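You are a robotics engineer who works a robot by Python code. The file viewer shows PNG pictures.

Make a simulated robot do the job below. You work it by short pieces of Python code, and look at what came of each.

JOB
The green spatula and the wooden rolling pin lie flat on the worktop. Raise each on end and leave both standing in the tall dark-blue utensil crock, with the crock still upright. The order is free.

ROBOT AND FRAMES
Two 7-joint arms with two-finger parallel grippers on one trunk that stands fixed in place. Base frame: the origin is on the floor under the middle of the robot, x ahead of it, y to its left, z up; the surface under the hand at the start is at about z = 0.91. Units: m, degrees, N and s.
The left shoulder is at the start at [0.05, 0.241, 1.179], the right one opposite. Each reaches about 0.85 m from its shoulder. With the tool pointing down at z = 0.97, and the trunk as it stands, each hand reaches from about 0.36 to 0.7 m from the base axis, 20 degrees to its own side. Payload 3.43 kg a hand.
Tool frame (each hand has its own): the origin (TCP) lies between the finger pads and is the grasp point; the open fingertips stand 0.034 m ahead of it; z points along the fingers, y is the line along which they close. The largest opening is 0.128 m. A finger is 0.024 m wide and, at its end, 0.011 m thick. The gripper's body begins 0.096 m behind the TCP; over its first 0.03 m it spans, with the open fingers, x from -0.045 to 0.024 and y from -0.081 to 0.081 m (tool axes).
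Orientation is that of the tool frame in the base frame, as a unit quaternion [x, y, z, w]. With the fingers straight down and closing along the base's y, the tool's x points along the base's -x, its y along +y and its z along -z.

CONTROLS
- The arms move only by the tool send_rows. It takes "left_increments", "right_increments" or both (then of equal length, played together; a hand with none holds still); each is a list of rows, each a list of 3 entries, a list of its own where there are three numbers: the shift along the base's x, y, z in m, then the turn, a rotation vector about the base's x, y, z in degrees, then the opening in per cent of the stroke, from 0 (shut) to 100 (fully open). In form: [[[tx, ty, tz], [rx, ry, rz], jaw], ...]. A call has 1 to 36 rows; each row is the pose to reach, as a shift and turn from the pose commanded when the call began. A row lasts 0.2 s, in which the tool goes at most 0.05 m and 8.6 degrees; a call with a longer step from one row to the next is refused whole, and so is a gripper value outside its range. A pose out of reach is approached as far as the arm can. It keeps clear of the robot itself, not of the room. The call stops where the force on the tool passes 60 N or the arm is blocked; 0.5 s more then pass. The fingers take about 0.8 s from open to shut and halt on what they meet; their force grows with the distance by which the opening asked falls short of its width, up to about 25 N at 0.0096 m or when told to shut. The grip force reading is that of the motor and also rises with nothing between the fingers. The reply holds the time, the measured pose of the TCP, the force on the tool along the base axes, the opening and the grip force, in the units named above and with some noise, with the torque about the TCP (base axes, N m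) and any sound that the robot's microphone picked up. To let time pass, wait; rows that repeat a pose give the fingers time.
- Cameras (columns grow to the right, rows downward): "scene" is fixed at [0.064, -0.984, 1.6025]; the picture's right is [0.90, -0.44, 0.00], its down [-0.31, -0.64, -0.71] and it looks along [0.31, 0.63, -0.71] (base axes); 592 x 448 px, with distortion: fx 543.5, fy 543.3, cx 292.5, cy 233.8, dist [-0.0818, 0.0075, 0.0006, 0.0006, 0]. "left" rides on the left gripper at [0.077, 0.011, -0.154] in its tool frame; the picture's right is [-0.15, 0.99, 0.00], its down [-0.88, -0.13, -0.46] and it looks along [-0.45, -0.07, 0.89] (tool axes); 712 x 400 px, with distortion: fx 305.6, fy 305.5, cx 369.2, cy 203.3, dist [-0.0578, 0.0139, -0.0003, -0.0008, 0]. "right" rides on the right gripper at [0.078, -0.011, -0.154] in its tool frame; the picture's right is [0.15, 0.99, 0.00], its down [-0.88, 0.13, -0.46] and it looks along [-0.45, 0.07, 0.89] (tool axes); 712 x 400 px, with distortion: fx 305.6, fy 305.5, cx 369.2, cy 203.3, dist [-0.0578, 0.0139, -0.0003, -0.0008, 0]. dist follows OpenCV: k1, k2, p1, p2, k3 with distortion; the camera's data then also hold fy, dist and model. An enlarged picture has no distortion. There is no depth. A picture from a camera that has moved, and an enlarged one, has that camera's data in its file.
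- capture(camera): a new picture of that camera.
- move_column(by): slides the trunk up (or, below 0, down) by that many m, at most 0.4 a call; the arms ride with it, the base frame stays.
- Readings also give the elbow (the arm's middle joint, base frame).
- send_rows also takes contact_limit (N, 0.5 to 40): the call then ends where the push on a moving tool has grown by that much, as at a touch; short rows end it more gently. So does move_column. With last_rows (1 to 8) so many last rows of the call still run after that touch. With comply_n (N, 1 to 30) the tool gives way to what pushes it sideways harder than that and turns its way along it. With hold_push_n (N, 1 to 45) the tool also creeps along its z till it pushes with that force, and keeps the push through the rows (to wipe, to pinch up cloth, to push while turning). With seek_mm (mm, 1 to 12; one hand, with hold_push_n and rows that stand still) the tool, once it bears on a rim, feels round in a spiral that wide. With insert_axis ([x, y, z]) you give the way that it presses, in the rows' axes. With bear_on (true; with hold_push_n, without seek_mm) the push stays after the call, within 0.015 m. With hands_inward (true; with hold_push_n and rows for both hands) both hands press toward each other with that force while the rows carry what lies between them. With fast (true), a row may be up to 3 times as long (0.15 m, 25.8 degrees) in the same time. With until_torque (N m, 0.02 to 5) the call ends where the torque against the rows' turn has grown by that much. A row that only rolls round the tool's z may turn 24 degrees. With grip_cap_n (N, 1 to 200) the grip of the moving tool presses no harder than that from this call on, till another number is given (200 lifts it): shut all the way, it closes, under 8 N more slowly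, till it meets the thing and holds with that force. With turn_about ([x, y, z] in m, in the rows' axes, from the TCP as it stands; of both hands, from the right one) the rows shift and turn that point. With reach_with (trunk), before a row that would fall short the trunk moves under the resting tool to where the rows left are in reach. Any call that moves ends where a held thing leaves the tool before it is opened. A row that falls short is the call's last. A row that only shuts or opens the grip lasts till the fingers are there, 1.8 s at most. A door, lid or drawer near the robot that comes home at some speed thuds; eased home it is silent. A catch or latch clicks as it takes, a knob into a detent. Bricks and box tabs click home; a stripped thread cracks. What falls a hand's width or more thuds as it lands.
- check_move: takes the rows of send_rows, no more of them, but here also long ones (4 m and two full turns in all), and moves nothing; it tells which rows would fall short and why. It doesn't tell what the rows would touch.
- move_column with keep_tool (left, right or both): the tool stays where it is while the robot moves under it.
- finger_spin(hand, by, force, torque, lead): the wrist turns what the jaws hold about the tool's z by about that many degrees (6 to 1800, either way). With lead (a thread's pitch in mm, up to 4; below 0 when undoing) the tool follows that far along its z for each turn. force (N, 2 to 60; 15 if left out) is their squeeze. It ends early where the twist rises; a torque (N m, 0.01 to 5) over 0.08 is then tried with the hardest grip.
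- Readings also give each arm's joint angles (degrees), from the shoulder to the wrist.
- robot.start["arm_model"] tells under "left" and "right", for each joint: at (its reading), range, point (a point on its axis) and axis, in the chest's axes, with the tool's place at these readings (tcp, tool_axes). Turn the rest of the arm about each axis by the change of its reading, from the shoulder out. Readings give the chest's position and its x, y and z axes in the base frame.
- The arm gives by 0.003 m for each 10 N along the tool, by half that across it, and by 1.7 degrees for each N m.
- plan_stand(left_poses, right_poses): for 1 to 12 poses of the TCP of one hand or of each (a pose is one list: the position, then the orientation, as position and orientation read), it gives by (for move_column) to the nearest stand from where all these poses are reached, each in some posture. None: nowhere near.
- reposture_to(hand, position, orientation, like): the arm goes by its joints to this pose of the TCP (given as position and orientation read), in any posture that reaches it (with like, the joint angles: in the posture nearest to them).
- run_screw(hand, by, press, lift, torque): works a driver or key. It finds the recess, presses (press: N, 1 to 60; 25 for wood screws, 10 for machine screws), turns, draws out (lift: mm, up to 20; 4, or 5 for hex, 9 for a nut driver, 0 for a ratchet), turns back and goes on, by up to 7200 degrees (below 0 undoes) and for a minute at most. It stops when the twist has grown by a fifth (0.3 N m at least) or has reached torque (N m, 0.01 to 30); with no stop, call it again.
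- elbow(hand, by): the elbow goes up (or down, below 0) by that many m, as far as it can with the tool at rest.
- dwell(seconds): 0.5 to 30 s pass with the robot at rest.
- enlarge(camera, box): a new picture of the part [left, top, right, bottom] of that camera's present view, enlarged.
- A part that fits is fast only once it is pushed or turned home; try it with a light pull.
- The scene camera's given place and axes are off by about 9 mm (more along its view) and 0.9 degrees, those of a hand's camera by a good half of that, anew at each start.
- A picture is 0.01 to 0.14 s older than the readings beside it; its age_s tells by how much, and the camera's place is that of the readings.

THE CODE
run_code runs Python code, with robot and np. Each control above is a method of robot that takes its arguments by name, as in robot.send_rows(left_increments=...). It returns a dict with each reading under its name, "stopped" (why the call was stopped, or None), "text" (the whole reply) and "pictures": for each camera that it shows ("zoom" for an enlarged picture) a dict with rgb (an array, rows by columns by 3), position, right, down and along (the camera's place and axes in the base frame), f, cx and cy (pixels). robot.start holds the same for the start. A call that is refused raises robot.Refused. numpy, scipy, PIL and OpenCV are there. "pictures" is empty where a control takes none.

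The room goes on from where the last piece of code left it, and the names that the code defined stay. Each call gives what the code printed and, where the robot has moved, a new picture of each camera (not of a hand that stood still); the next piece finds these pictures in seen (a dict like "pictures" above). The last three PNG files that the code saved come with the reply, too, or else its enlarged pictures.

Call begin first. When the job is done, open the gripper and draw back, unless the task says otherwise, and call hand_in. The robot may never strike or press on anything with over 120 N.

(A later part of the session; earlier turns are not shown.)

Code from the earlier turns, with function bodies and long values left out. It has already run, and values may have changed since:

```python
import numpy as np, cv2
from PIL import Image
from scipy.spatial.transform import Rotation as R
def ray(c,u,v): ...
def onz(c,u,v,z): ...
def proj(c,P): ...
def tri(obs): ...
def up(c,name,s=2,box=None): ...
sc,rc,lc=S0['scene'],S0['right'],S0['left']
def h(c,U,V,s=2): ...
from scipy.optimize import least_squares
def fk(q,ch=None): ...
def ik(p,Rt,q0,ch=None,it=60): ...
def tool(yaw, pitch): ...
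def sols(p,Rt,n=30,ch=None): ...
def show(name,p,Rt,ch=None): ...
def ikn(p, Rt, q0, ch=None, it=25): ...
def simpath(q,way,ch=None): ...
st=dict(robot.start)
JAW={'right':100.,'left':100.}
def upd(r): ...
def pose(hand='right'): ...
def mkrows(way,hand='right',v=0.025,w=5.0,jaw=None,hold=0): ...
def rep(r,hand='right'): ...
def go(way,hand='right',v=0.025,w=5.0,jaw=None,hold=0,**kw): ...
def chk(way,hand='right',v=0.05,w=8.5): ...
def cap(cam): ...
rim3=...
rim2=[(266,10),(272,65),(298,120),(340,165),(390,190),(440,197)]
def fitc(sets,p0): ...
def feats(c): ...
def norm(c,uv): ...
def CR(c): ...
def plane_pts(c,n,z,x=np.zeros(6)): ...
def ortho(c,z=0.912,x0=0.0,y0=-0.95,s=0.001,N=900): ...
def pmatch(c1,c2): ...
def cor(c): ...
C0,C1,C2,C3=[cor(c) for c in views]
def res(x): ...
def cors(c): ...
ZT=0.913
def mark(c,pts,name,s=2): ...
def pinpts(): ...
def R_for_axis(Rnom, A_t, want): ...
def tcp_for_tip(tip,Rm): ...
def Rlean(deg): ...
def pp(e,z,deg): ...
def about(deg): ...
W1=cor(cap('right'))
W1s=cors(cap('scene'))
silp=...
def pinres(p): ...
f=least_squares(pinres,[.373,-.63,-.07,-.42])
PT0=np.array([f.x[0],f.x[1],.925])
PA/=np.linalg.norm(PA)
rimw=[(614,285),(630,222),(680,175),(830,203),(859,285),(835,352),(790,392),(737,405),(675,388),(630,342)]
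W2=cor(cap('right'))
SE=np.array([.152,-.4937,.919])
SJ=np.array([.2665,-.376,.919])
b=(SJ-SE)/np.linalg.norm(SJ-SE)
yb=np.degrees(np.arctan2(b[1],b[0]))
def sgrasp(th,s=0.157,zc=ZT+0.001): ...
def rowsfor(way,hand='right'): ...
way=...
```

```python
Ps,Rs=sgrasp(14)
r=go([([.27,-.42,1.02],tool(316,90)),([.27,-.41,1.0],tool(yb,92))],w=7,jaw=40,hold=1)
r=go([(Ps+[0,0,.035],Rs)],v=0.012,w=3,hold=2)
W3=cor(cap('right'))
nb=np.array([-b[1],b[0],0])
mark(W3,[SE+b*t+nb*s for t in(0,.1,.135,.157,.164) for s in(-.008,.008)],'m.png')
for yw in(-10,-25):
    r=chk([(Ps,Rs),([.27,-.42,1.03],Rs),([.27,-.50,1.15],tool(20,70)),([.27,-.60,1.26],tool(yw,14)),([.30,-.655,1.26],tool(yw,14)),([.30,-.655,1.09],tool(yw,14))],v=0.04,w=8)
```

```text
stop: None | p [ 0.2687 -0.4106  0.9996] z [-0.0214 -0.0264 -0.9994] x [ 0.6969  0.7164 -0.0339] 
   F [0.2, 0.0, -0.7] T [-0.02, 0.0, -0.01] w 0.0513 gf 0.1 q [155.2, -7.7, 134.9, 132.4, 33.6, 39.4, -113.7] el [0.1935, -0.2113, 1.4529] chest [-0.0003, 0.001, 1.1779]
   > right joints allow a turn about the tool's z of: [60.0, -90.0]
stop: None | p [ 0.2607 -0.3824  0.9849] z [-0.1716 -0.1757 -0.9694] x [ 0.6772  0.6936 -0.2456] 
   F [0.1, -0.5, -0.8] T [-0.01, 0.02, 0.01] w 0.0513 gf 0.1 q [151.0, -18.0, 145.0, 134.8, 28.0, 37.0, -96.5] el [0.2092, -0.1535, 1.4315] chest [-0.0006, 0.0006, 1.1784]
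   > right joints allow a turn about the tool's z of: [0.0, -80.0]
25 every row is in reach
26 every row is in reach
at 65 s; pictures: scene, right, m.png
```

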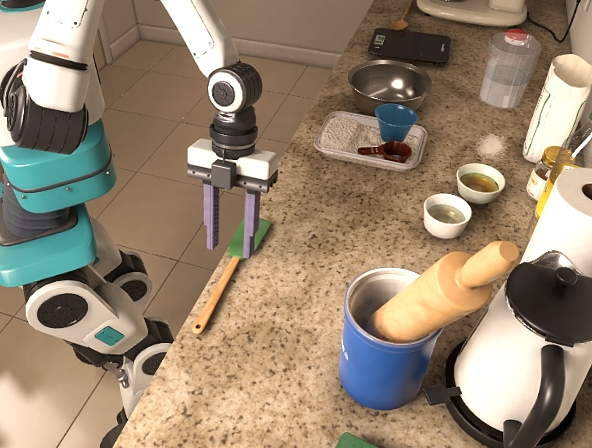

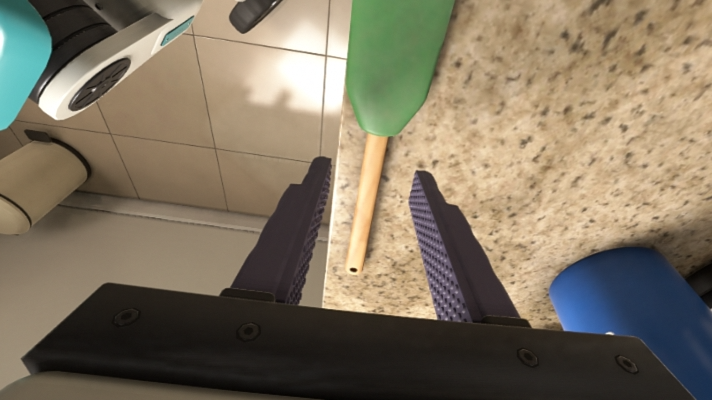

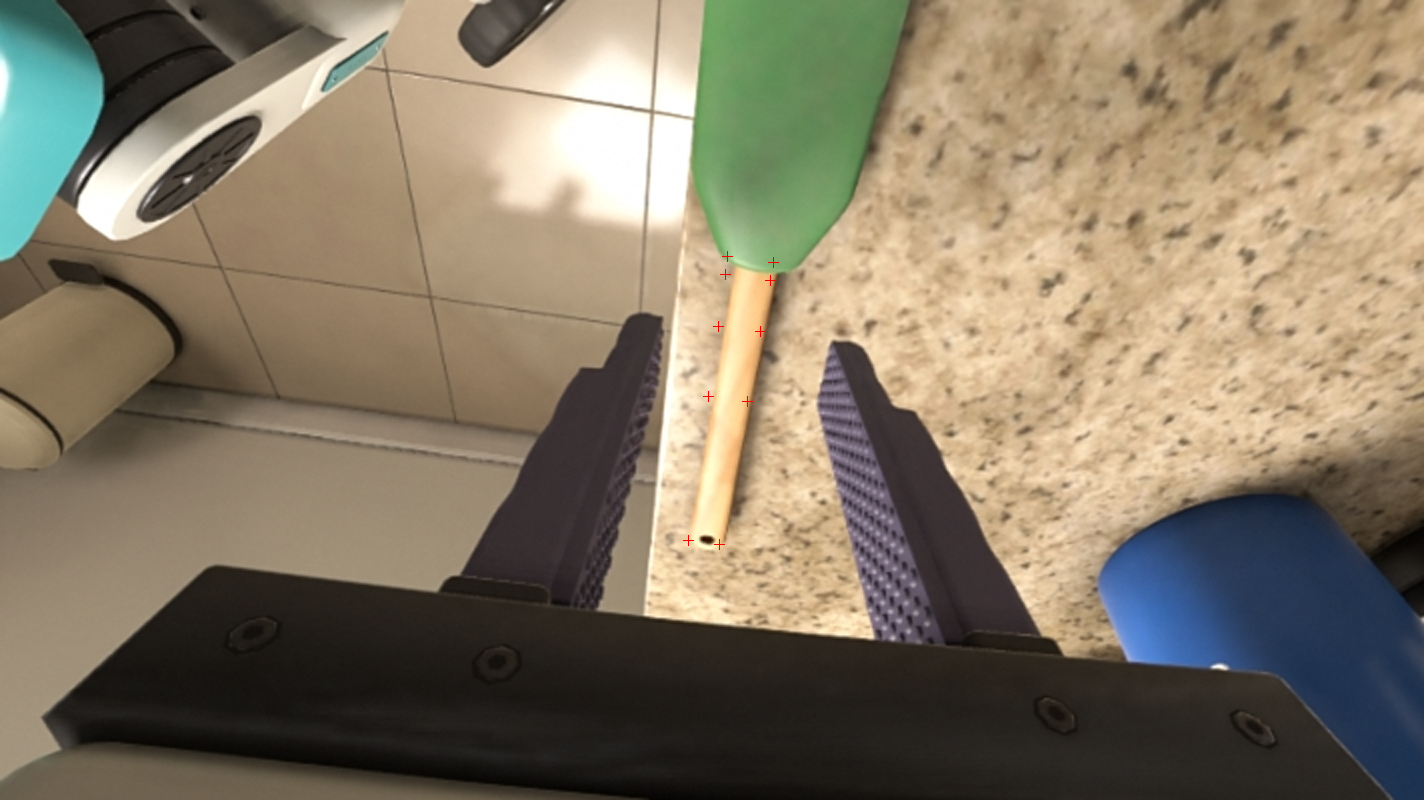

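```python
SE=SE-0.0018*nb
Ps,Rs=sgrasp(14,s=0.156)
r=go([(Ps+[0,0,.012],Rs)],v=0.006,jaw=27,hold=2,contact_limit=4)
if r['stopped'] is None:
    r=go([(Ps-[0,0,.005],Rs)],v=0.0012,contact_limit=3)
W4=cor(cap('right'));up(W4,'m.png',3,[260,90,500,290])
z=robot.enlarge(camera='scene',box=[190,200,290,320])
```

```text
stop: None | p [ 0.2593 -0.3859  0.9613] z [-0.1716 -0.1757 -0.9694] x [ 0.6772  0.6936 -0.2456] 
   F [-1.0, -0.4, -0.2] T [0.0, 0.01, -0.04] w 0.0345 gf 0.0 q [147.6, -14.7, 146.5, 135.1, 29.7, 31.7, -97.1] el [0.2274, -0.1719, 1.4241] chest [-0.0005, 0.0007, 1.1783]
   > right joints allow a turn about the tool's z of: [10.0, -70.0]
stop: stopped in row 14 (right hand): the force on the tool changed by as much as was asked; the commanded pose now lies on the row's line, as far along as the tool got | p [ 0.2589 -0.3846  0.946 ] z [-0.1659 -0.1689 -0.9716] x [ 0.6792  0.6947 -0.2368] 
   F [-1.0, -0.6, 1.2] T [0.01, -0.03, 0.03] w 0.0345 gf 0.1 q [144.7, -13.7, 146.8, 135.1, 33.9, 29.2, -100.4] el [0.2392, -0.1796, 1.4166] chest [-0.0005, 0.0007, 1.1785]
   > right joints allow a turn about the tool's z of: [10.0, -70.0]
   > stopped in row 14 (right hand): the force on the tool changed by as much as was asked; the commanded pose now lies on the row's line, as far along as the tool got
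at 70 s; pictures: scene, right, m.png
```

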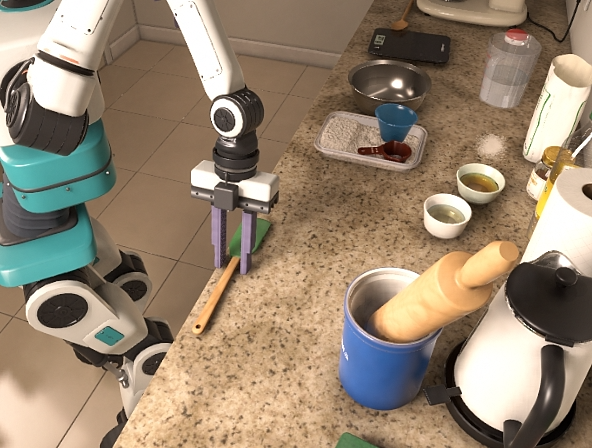

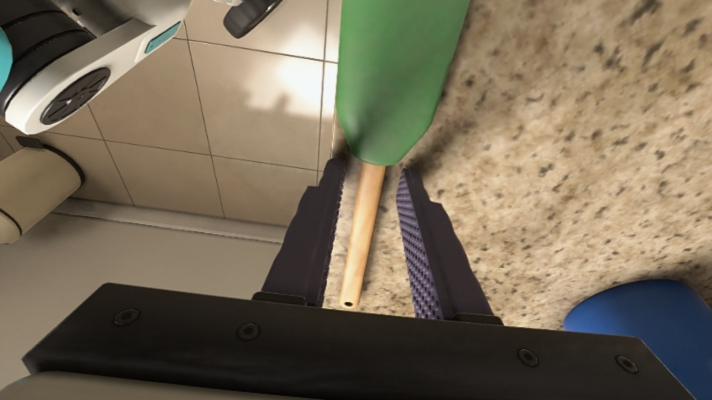

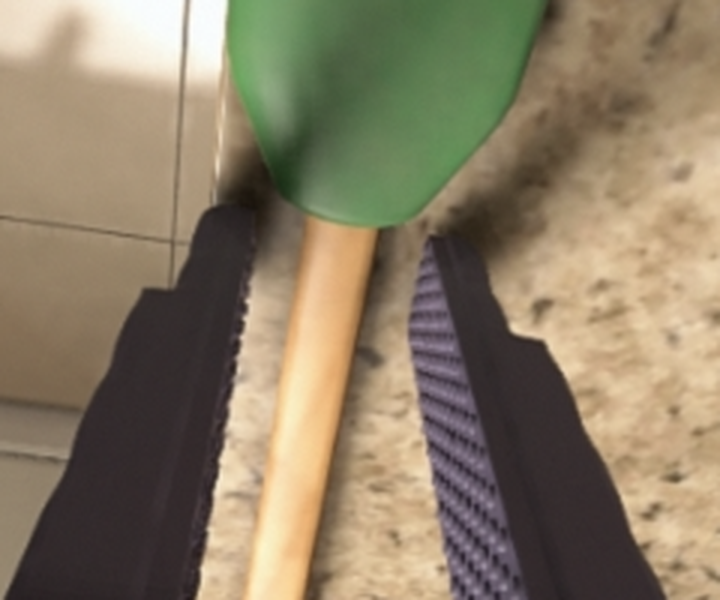

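```python
p,Rm=pose()
r=go([(p+[0,0,.0013],Rm),(p+[0,0,.0013]+0.002*b,Rm)],v=0.002,hold=1)
r=go([(None,None)],jaw=17,hold=1)
r=go([(None,None)],jaw=0,hold=3)
ps,Rsm=pose();W5=cor(cap('right'))
SE0=SE.copy();SE0[2]=0.9175
sE_t=Rsm.T@(SE0-ps);sA_t=Rsm.T@b;print(sE_t,sA_t)
r=go([(ps+[.004,-.012,.03],Rsm)],v=0.006,hold=3)
def sppts(ts=(0,.08,.163,.268)):
    p,Rm=pose();return [p+Rm@(sE_t+sA_t*t) for t in ts]
W6=cor(cap('right'));mark(W6,sppts(),'m.png');mark(cors(cap('scene')),sppts(),'m2.png')
```

```text
stop: None | p [ 0.261  -0.3837  0.9448] z [-0.1685 -0.1679 -0.9713] x [ 0.6788  0.6947 -0.2378] 
   F [0.2, -0.3, -0.1] T [-0.02, -0.02, -0.04] w 0.0345 gf 0.1 q [144.7, -13.9, 147.0, 134.9, 33.9, 29.5, -100.1] el [0.2381, -0.1755, 1.4149] chest [-0.0004, 0.0007, 1.1785]
   > right joints allow a turn about the tool's z of: [10.0, -70.0]
stop: None | p [ 0.2611 -0.3837  0.9449] z [-0.1679 -0.1683 -0.9713] x [ 0.6744  0.6991 -0.2378] 
   F [0.1, 0.0, 0.4] T [0.0, -0.02, -0.03] w 0.0213 gf 0.1 q [144.8, -13.9, 147.1, 135.0, 33.8, 29.3, -100.3] el [0.2396, -0.1769, 1.4178] chest [-0.0004, 0.0007, 1.1785]
   > right joints allow a turn about the tool's z of: [10.0, -70.0]
stop: None | p [ 0.2611 -0.3837  0.9448] z [-0.1679 -0.1683 -0.9713] x [ 0.6744  0.6991 -0.2378] 
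   F [-0.6, -0.4, 0.3] T [-0.04, 0.0, 0.02] w 0.015 gf 25.1 q [144.8, -13.9, 147.1, 135.0, 33.8, 29.3, -100.3] el [0.2396, -0.1769, 1.4178] chest [-0.0004, 0.0007, 1.1785]
   > right joints allow a turn about the tool's z of: [10.0, -70.0]
[-0.144  -0.0001  0.0634] [ 0.9713  0.0033 -0.2378]
stop: None | p [ 0.265  -0.3966  0.9761] z [-0.1679 -0.1683 -0.9713] x [ 0.6744  0.6991 -0.2378] 
   F [-0.8, 0.3, -0.1] T [0.02, 0.0, 0.01] w 0.0001 gf 19.6 q [147.5, -16.2, 142.4, 133.0, 31.1, 36.2, -101.3] el [0.2267, -0.1683, 1.4272] chest [-0.0004, 0.0007, 1.1784]
   > right joints allow a turn about the tool's z of: [0.0, -80.0]
at 76 s; pictures: scene, right, m.png, m2.png
```

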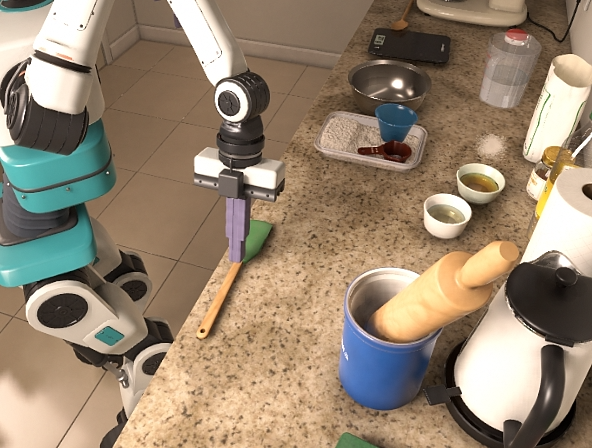

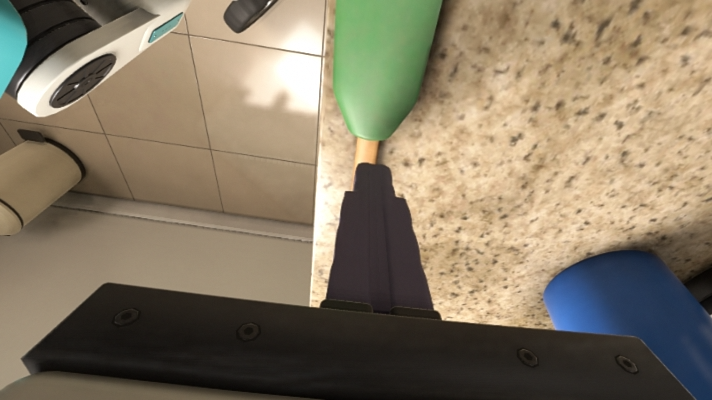

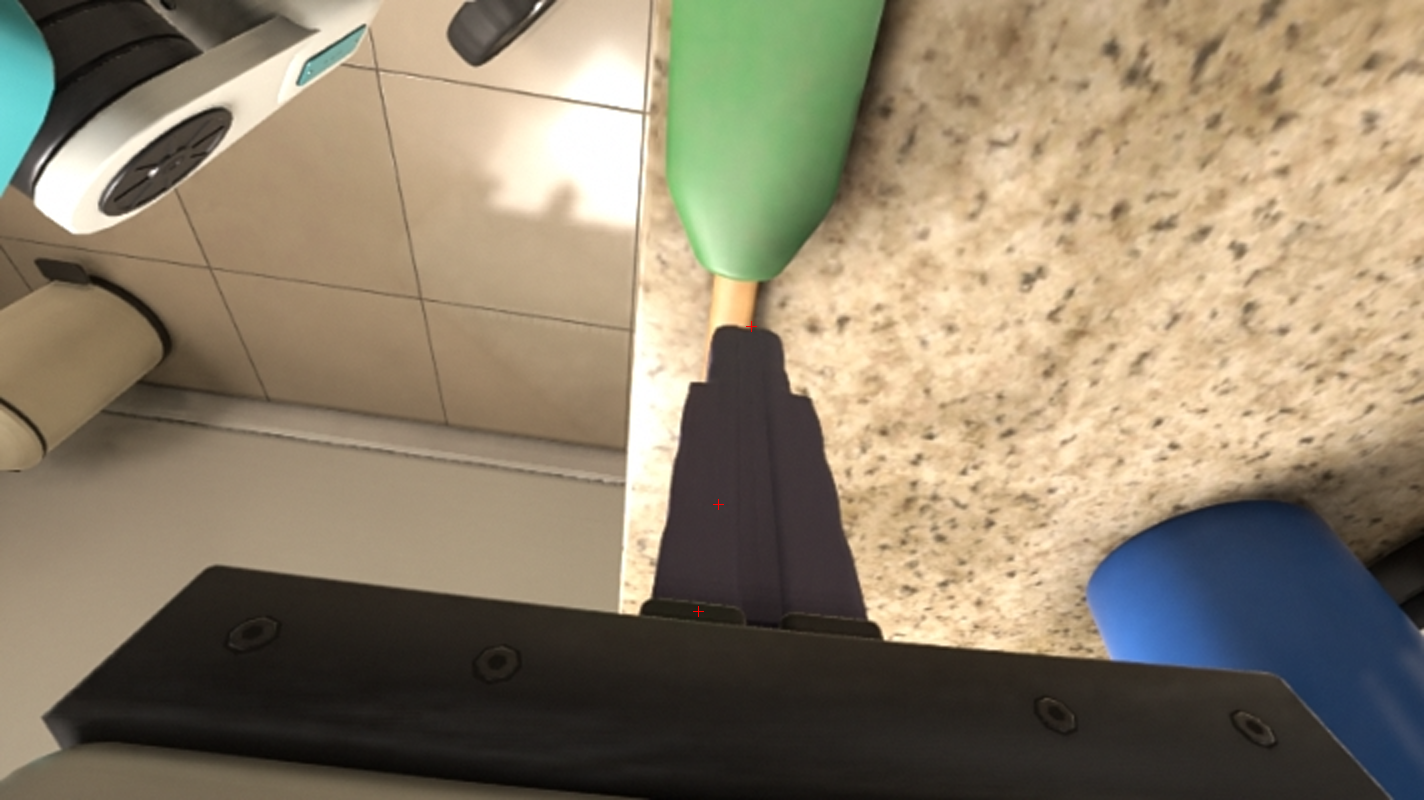

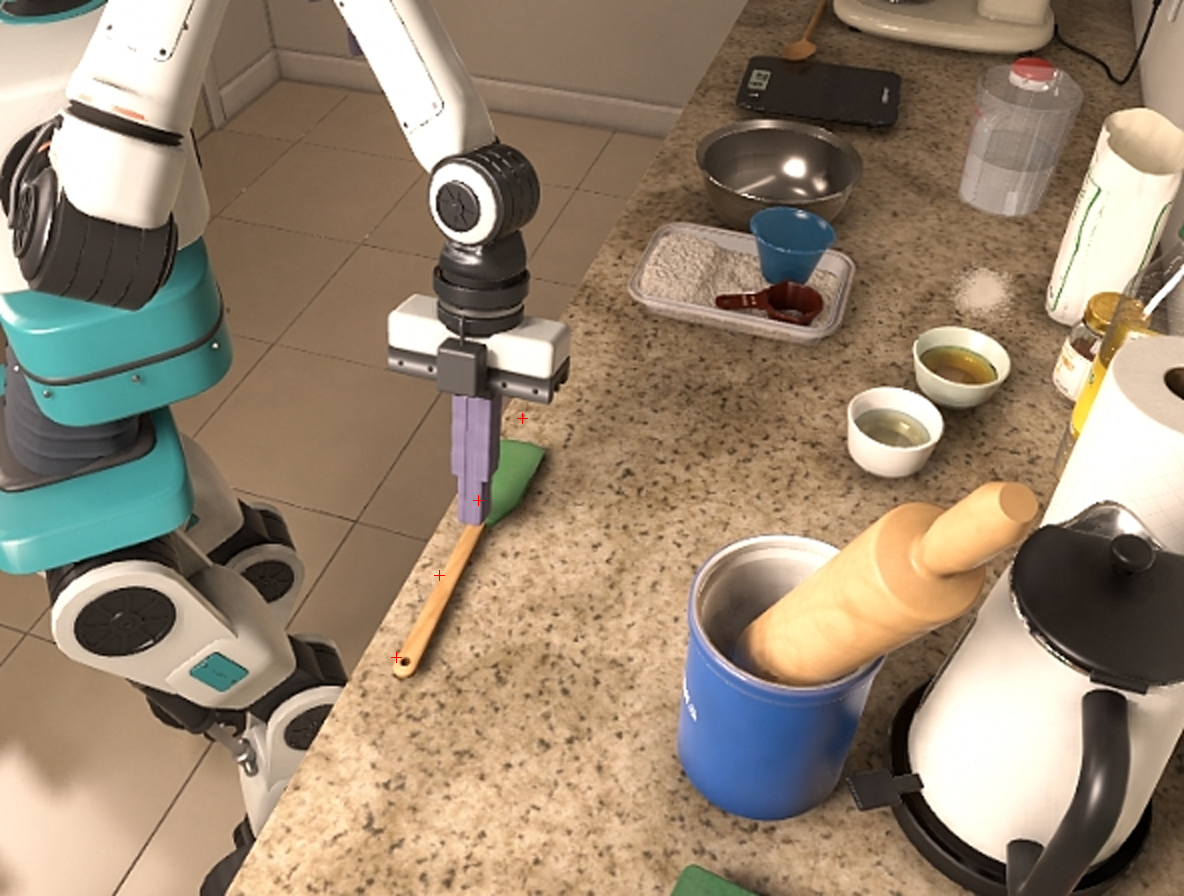

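```python
r=go([(None,None)],jaw=40,hold=3)
W7=cor(cap('right'))
im=np.hstack([cv2.resize(c['rgb'][60:320,280:480],None,fx=2.4,fy=2.4,interpolation=cv2.INTER_CUBIC) for c in(W4,W5,W7)]);Image.fromarray(im).save('m.png')
z=robot.enlarge(camera='scene',box=[180,205,290,345])['pictures']['zoom'];Image.fromarray(z['rgb']).save('z1.png')
z2=robot.enlarge(camera='left',box=[10,40,220,175])['pictures']['zoom'];Image.fromarray(z2['rgb']).save('z2.png')
```

```text
stop: None | p [ 0.265  -0.3966  0.9761] z [-0.1679 -0.1683 -0.9713] x [ 0.6744  0.6991 -0.2378] 
   F [0.0, -0.1, 0.4] T [-0.03, 0.0, -0.01] w 0.051 gf 0.0 q [147.5, -16.2, 142.4, 133.0, 31.1, 36.2, -101.3] el [0.2267, -0.1683, 1.4272] chest [-0.0004, 0.0007, 1.1784]
   > right joints allow a turn about the tool's z of: [0.0, -80.0]
at 77 s; pictures: scene, right, m.png, z1.png, z2.png
```

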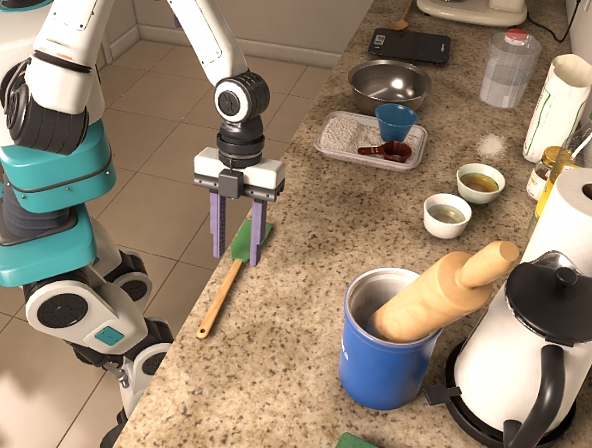

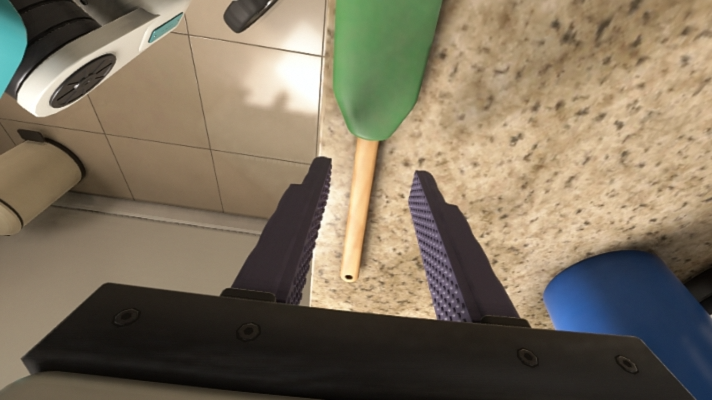

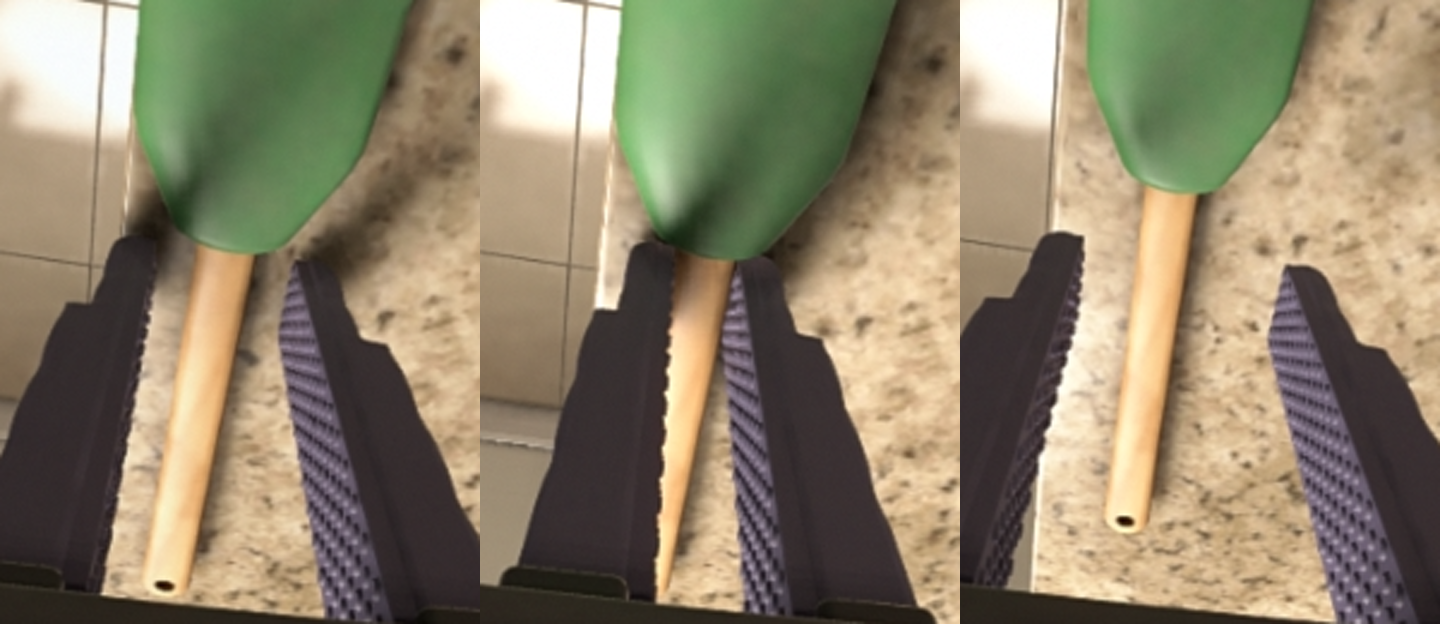

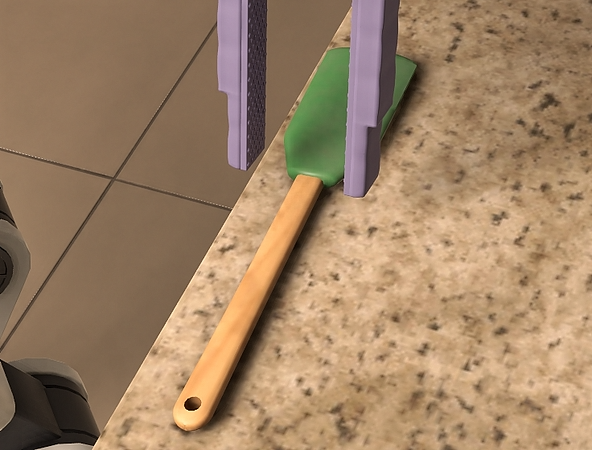

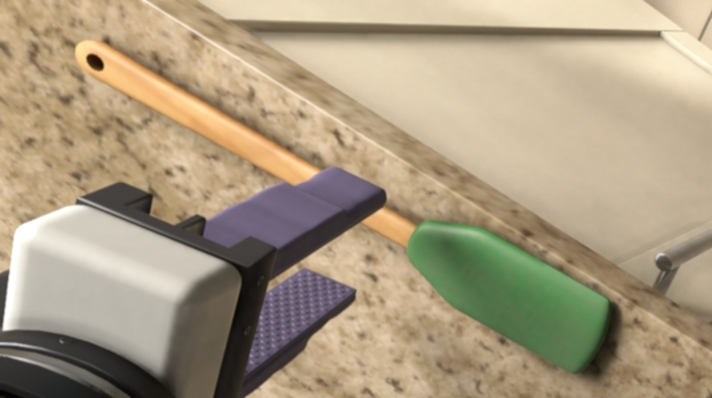

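```python
zs=cors(z)
J=tri([h(W7,366,138,1),h(zs,310,177,1)]);H=tri([h(W7,349,277,1),h(zs,192,404,1)]);print(J,H)
pj=onz(*h(W7,366.5,142,1),.919);ph=onz(*h(W7,349,277,1),.920);print(pj,ph)
b=(pj-ph);b[2]=0;b/=np.linalg.norm(b);yb=np.degrees(np.arctan2(b[1],b[0]));nb=np.array([-b[1],b[0],0]);print(yb)
SE=ph-0.0115*b;SE[2]=.917
Ps,Rs=sgrasp(1,s=0.157);print(Ps)
for yw in(-10,-25):
    r=chk([(Ps,Rs),([.27,-.42,1.03],Rs),([.27,-.50,1.15],tool(20,60)),([.27,-.60,1.25],tool(yw,1)),([.295,-.655,1.25],tool(yw,1)),([.295,-.655,1.08],tool(yw,1))],v=0.04,w=8)
r=go([(Ps+[0,0,.012],Rs)],v=0.006,w=3,jaw=27,hold=2,contact_limit=4)
W4=cor(cap('right'));mark(W4,[SE+b*t+nb*s for t in(0,.1,.135,.157,.164) for s in(-.008,.008)],'m.png')
```

```text
(array([ 0.2685, -0.3868,  0.9211]), [0.0024, 0.0024]) (array([ 0.1644, -0.4978,  0.9249]), [0.0012, 0.0012])
[ 0.264  -0.3893  0.919 ] [ 0.1584 -0.5026  0.92  ]
47.01139447436267
[ 0.2498 -0.4045  0.9482]
27 every row is in reach
28 every row is in reach
stop: None | p [ 0.2497 -0.4035  0.9604] z [-0.0115 -0.0137 -0.9998] x [ 0.6829  0.7303 -0.0179] 
   F [1.1, -0.1, 0.4] T [0.01, -0.03, -0.01] w 0.034 gf 0.0 q [156.1, 1.7, 138.8, 137.5, 31.0, 26.5, -114.3] el [0.1876, -0.2618, 1.4545] chest [-0.0003, 0.0008, 1.1784]
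   > right joints allow a turn about the tool's z of: [120.0, -110.0]
at 79 s; pictures: scene, right, m.png
```

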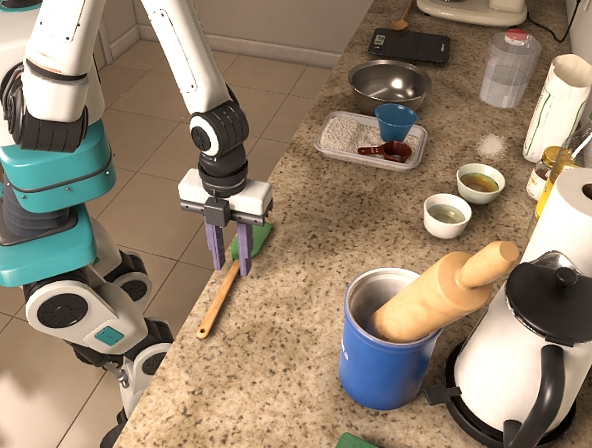

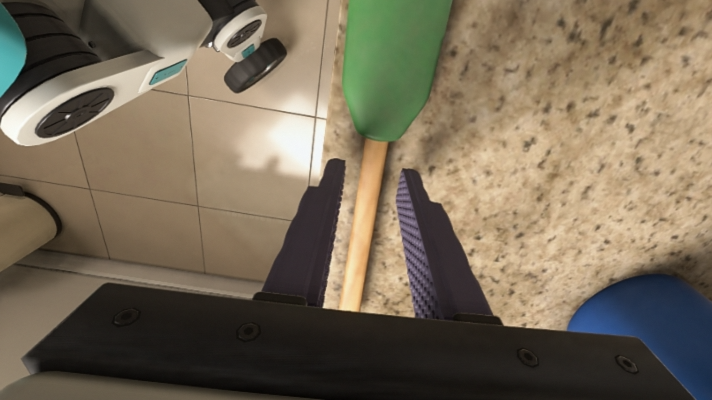

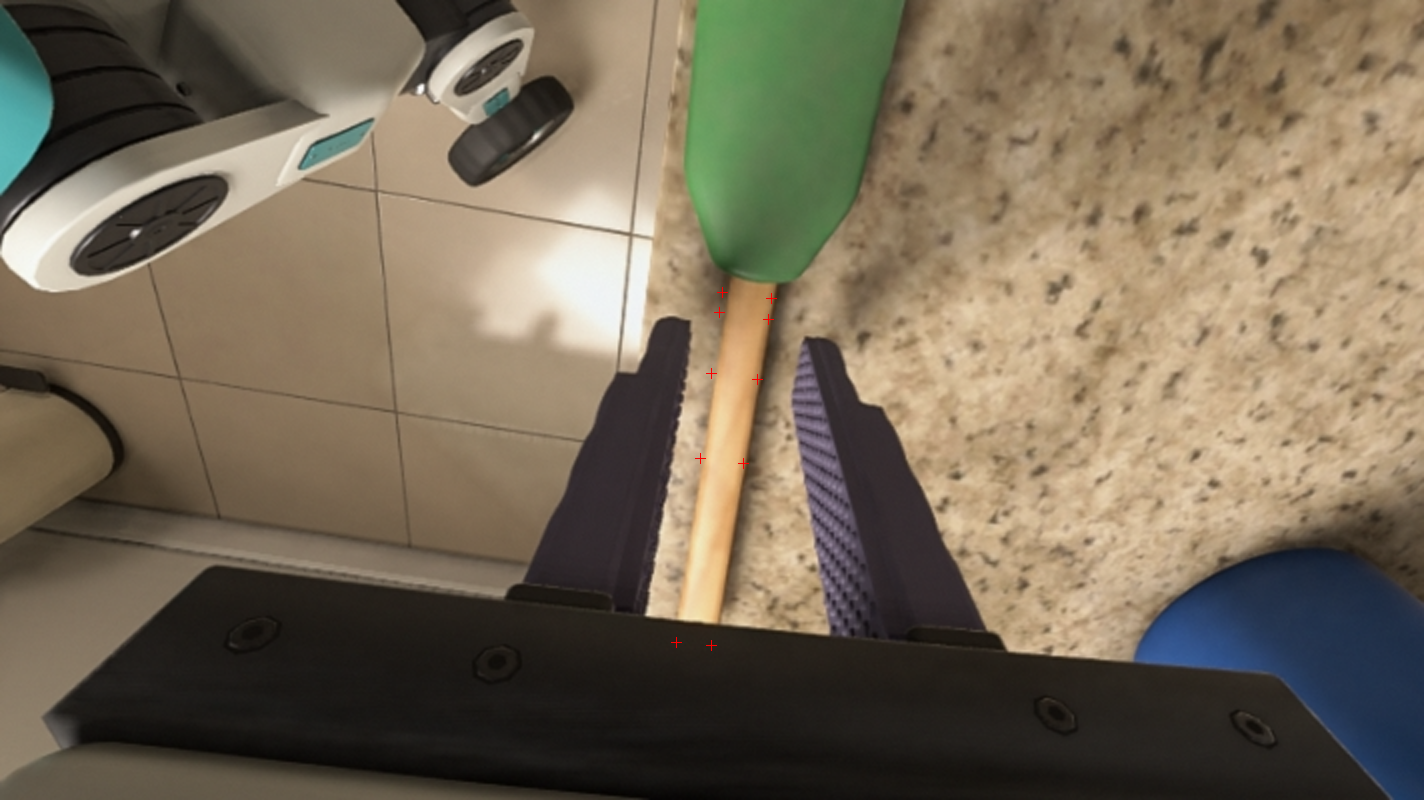

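```python
SE=SE-0.0015*nb+0.004*b
Ps,Rs=sgrasp(1,s=0.159)
r=go([(Ps+[0,0,.010],Rs)],v=0.004,jaw=20,hold=2,contact_limit=4)
if r['stopped'] is None:
    r=go([(Ps-[0,0,.009],Rs)],v=0.001,contact_limit=4)
r=upd(robot.dwell(seconds=1));rep(r)
W4=cor(cap('right'));up(W4,'m.png',3,[260,90,500,290])
z=robot.enlarge(camera='scene',box=[200,220,280,300])['pictures']['zoom'];Image.fromarray(z['rgb']).save('z1.png')
z2=robot.enlarge(camera='left',box=[90,80,200,160])['pictures']['zoom'];Image.fromarray(z2['rgb']).save('z2.png')
```

```text
stop: None | p [ 0.2548 -0.4011  0.9575] z [-0.0115 -0.0137 -0.9998] x [ 0.6815  0.7316 -0.0179] 
   F [1.1, -0.4, 0.2] T [0.01, -0.01, 0.01] w 0.0249 gf 0.1 q [155.5, 1.6, 139.8, 137.1, 31.5, 26.3, -113.7] el [0.192, -0.2644, 1.4545] chest [-0.0004, 0.0007, 1.1784]
   > right joints allow a turn about the tool's z of: [110.0, -110.0]
stop: stopped in row 18 (right hand): the force on the tool changed by as much as was asked; the commanded pose now lies on the row's line, as far along as the tool got | p [ 0.2557 -0.4029  0.9439] z [-0.0115 -0.0137 -0.9998] x [ 0.6815  0.7316 -0.0179] 
   F [1.0, -0.7, 0.3] T [0.02, -0.01, 0.01] w 0.0249 gf 0.0 q [153.8, 4.4, 141.1, 136.9, 32.1, 22.9, -114.2] el [0.2024, -0.2749, 1.4508] chest [-0.0005, 0.0008, 1.1784]
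   > right joints allow a turn about the tool's z of: [140.0, -110.0]
   > stopped in row 18 (right hand): the force on the tool changed by as much as was asked; the commanded pose now lies on the row's line, as far along as the tool got
stop: None | p [ 0.2557 -0.4029  0.9438] z [-0.0115 -0.0137 -0.9998] x [ 0.6815  0.7316 -0.0179] 
   F [-0.8, 0.3, 0.9] T [0.03, 0.0, 0.0] w 0.0249 gf 0.0 q [153.8, 4.4, 141.1, 137.0, 32.1, 22.9, -114.2] el [0.2024, -0.2749, 1.4508] chest [-0.0004, 0.0007, 1.1784]
at 85 s; pictures: scene, right, m.png, z1.png, z2.png
```

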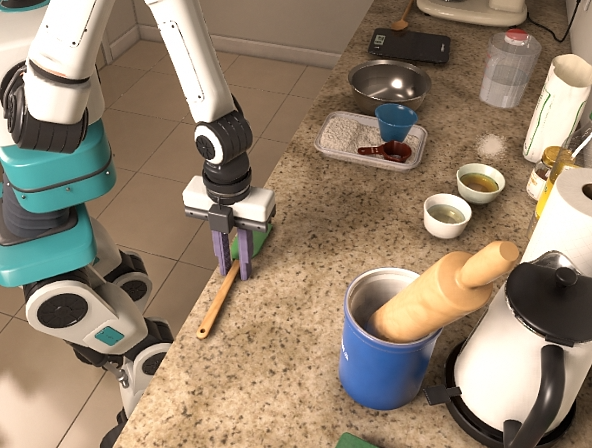

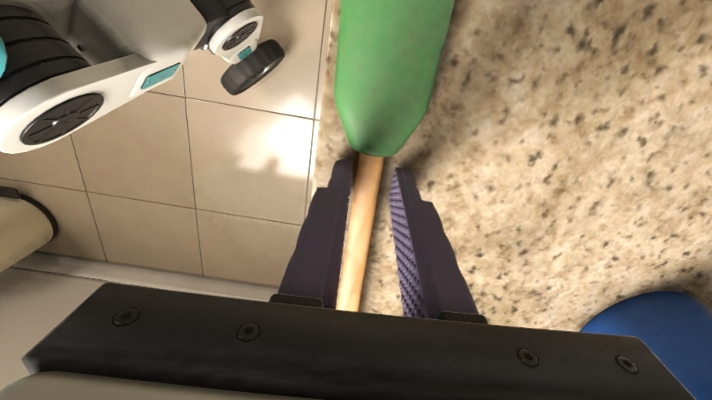

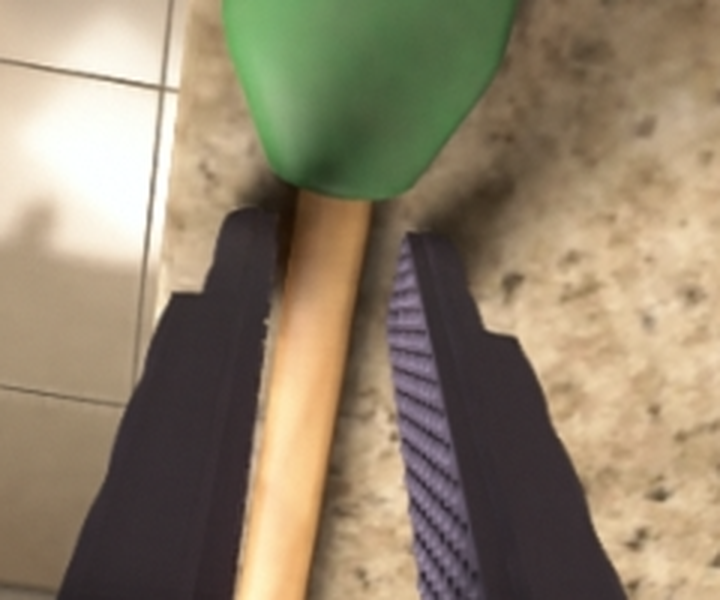

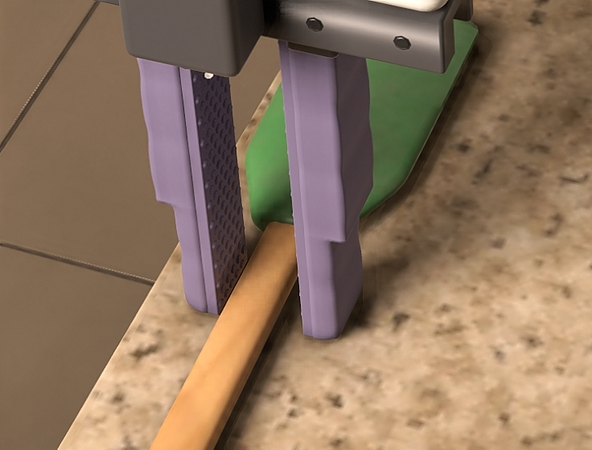

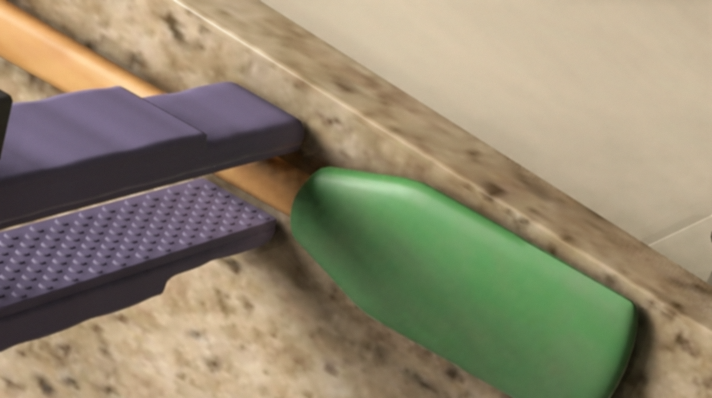

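```python
p,Rm=pose();p1=p+0.006*b+0.0015*nb
r=go([(p+[0,0,.003],Rm),(p1+[0,0,.003],Rm)],v=0.003,hold=1)
r=go([(p1-[0,0,.005],Rm)],v=0.001,contact_limit=4)
r=go([(None,None)],jaw=0,hold=6,grip_cap_n=14)
ps,Rsm=pose();W5=cor(cap('right'))
r=go([(ps+[0,0,.012],Rsm)],v=0.003,hold=2)
W6=cor(cap('right'))
r=upd(robot.dwell(seconds=4));rep(r)
W7=cor(cap('right'))
im=np.hstack([cv2.resize(c['rgb'][20:320,290:470],None,fx=2.6,fy=2.6,interpolation=cv2.INTER_CUBIC) for c in(W5,W6,W7)]);Image.fromarray(im).save('m.png')
z=robot.enlarge(camera='scene',box=[180,205,290,345])['pictures']['zoom'];Image.fromarray(z['rgb']).save('z1.png')
z2=robot.enlarge(camera='left',box=[10,40,220,175])['pictures']['zoom'];Image.fromarray(z2['rgb']).save('z2.png')
```

```text
stop: None | p [ 0.258  -0.3967  0.9478] z [-0.0115 -0.0137 -0.9998] x [ 0.6815  0.7316 -0.0179] 
   F [0.2, -0.4, 0.3] T [-0.02, -0.01, 0.01] w 0.0249 gf 0.1 q [154.2, 2.9, 141.8, 137.3, 32.3, 23.8, -113.2] el [0.1974, -0.2705, 1.4514] chest [-0.0004, 0.0007, 1.1784]
   > right joints allow a turn about the tool's z of: [120.0, -100.0]
stop: stopped in row 7 (right hand): the force on the tool changed by as much as was asked; the commanded pose now lies on the row's line, as far along as the tool got | p [ 0.2587 -0.3974  0.9453] z [-0.0115 -0.0137 -0.9998] x [ 0.6815  0.7316 -0.0179] 
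   F [0.9, 0.1, 1.2] T [0.03, 0.0, 0.0] w 0.0249 gf 0.0 q [153.7, 3.6, 142.3, 137.1, 32.5, 23.0, -113.2] el [0.2014, -0.2739, 1.4487] chest [-0.0005, 0.0007, 1.1784]
   > right joints allow a turn about the tool's z of: [130.0, -100.0]
   > stopped in row 7 (right hand): the force on the tool changed by as much as was asked; the commanded pose now lies on the row's line, as far along as the tool got
stop: None | p [ 0.2584 -0.3977  0.9453] z [-0.0115 -0.0137 -0.9998] x [ 0.6815  0.7316 -0.0179] 
   F [-0.1, 1.1, -0.3] T [0.0, 0.01, 0.01] w 0.0151 gf 13.7 q [153.7, 3.7, 142.2, 137.1, 32.4, 23.0, -113.2] el [0.2014, -0.2739, 1.4487] chest [-0.0004, 0.0007, 1.1784]
   > right joints allow a turn about the tool's z of: [130.0, -100.0]
stop: None | p [ 0.2582 -0.3973  0.9541] z [-0.0115 -0.0137 -0.9998] x [ 0.6815  0.7316 -0.0179] 
   F [0.6, 1.2, 0.2] T [0.0, 0.01, 0.0] w 0.0151 gf 13.5 q [155.1, 1.6, 141.2, 137.1, 31.6, 25.7, -112.6] el [0.1961, -0.2604, 1.4532] chest [-0.0004, 0.0007, 1.1784]
   > right joints allow a turn about the tool's z of: [110.0, -100.0]
stop: None | p [ 0.2582 -0.3973  0.954 ] z [-0.0115 -0.0137 -0.9998] x [ 0.6815  0.7316 -0.0179] 
   F [0.4, 0.9, 0.2] T [-0.02, -0.01, 0.02] w 0.0151 gf 13.1 q [155.1, 1.6, 141.2, 137.1, 31.6, 25.6, -112.6] el [0.1964, -0.2598, 1.4511] chest [-0.0004, 0.0007, 1.1784]
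at 96 s; pictures: scene, right, m.png, z1.png, z2.png
```

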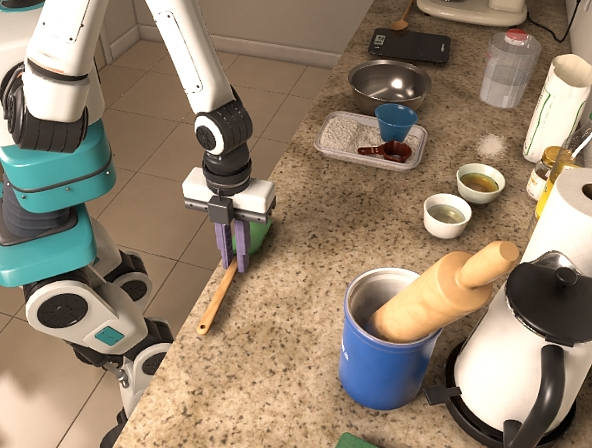

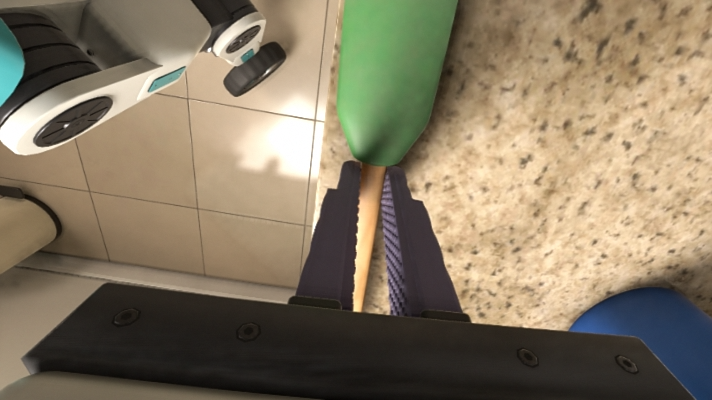

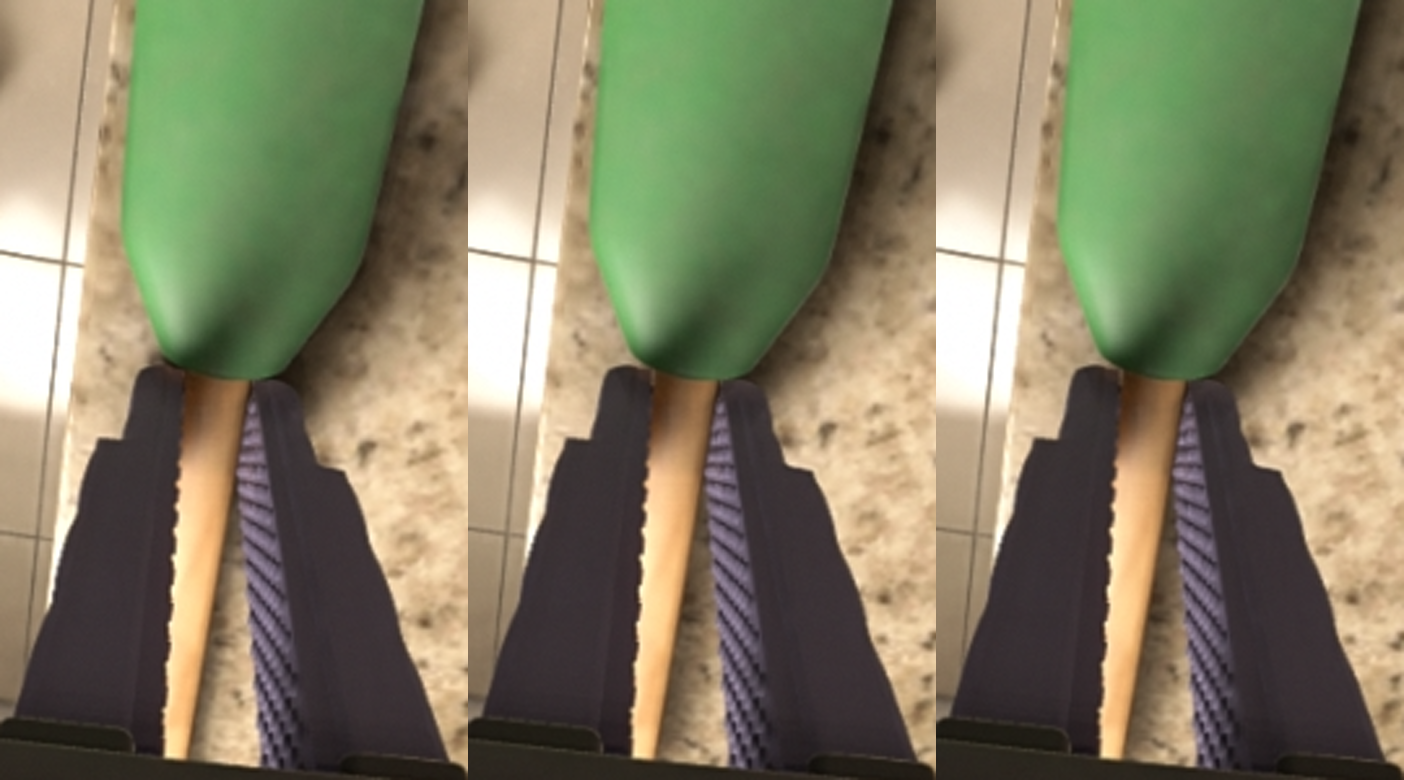

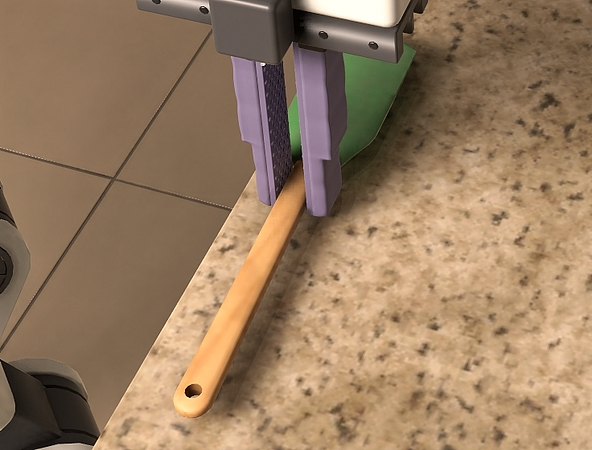

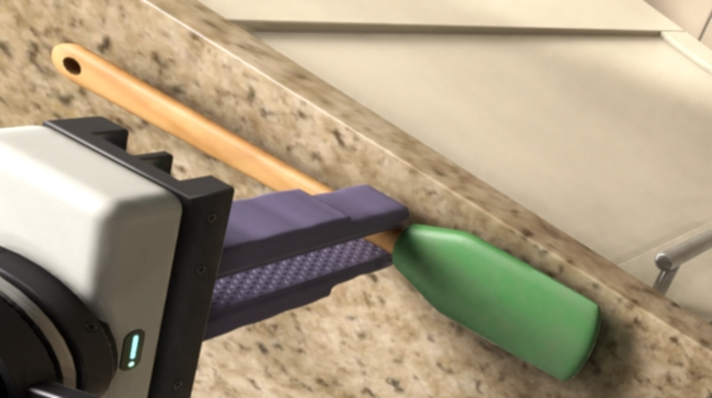

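```python
sA_t=np.array([1,0,-0.02]);sA_t/=np.linalg.norm(sA_t);sE_t=np.array([-0.148,0,0.0322])
p,Rm=pose()
way1=[([.285,-.46,.965],Rm)]
way2=[([.28,-.52,1.06],tool(25,45)),([.26,-.58,1.12],tool(0,15))]
way3=[([.26,-.62,1.245],tool(-20,1)),([.295,-.655,1.245],tool(-20,1)),([.295,-.655,1.08],tool(-20,1))]
r=chk(way1+way2+way3,v=0.04,w=8)
r=go(way1,v=0.01,hold=1)
def gripview(name='g.png'):
    c=cap('right');im=np.hstack([cv2.resize(x['rgb'][20:320,290:470],None,fx=2.6,fy=2.6,interpolation=cv2.INTER_CUBIC) for x in(W7,c)]);Image.fromarray(im).save(name);return cor(c)
if st['right_grip_width']>0.013:
    r=go(way2[:1],v=0.012,w=3,hold=2)
gripview();mark(cors(cap('scene')),sppts(),'m2.png')
```

```text
25 every row is in reach
stop: None | p [ 0.284  -0.4592  0.9674] z [-0.0115 -0.0137 -0.9998] x [ 0.6815  0.7316 -0.0179] 
   F [0.0, 0.2, -1.0] T [-0.01, 0.04, 0.0] w 0.0151 gf 13.6 q [151.5, 6.5, 134.8, 124.1, 26.9, 33.8, -113.2] el [0.209, -0.2894, 1.4398] chest [-0.0004, 0.0007, 1.1784]
   > right joints allow a turn about the tool's z of: [320.0, -110.0]
stop: None | p [ 0.2815 -0.5208  1.0595] z [ 0.6459  0.3058 -0.6995] x [0.6323 0.2992 0.7146] 
   F [0.1, -0.7, -0.6] T [-0.01, 0.03, 0.03] w 0.0151 gf 13.4 q [165.1, 24.4, 102.5, 114.6, 58.5, 69.8, -142.3] el [0.1242, -0.3879, 1.4444] chest [0.0003, -0.0, 1.1797]
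   > right joints allow a turn about the tool's z of: [320.0, -30.0]
at 102 s; pictures: scene, right, g.png, m2.png
```

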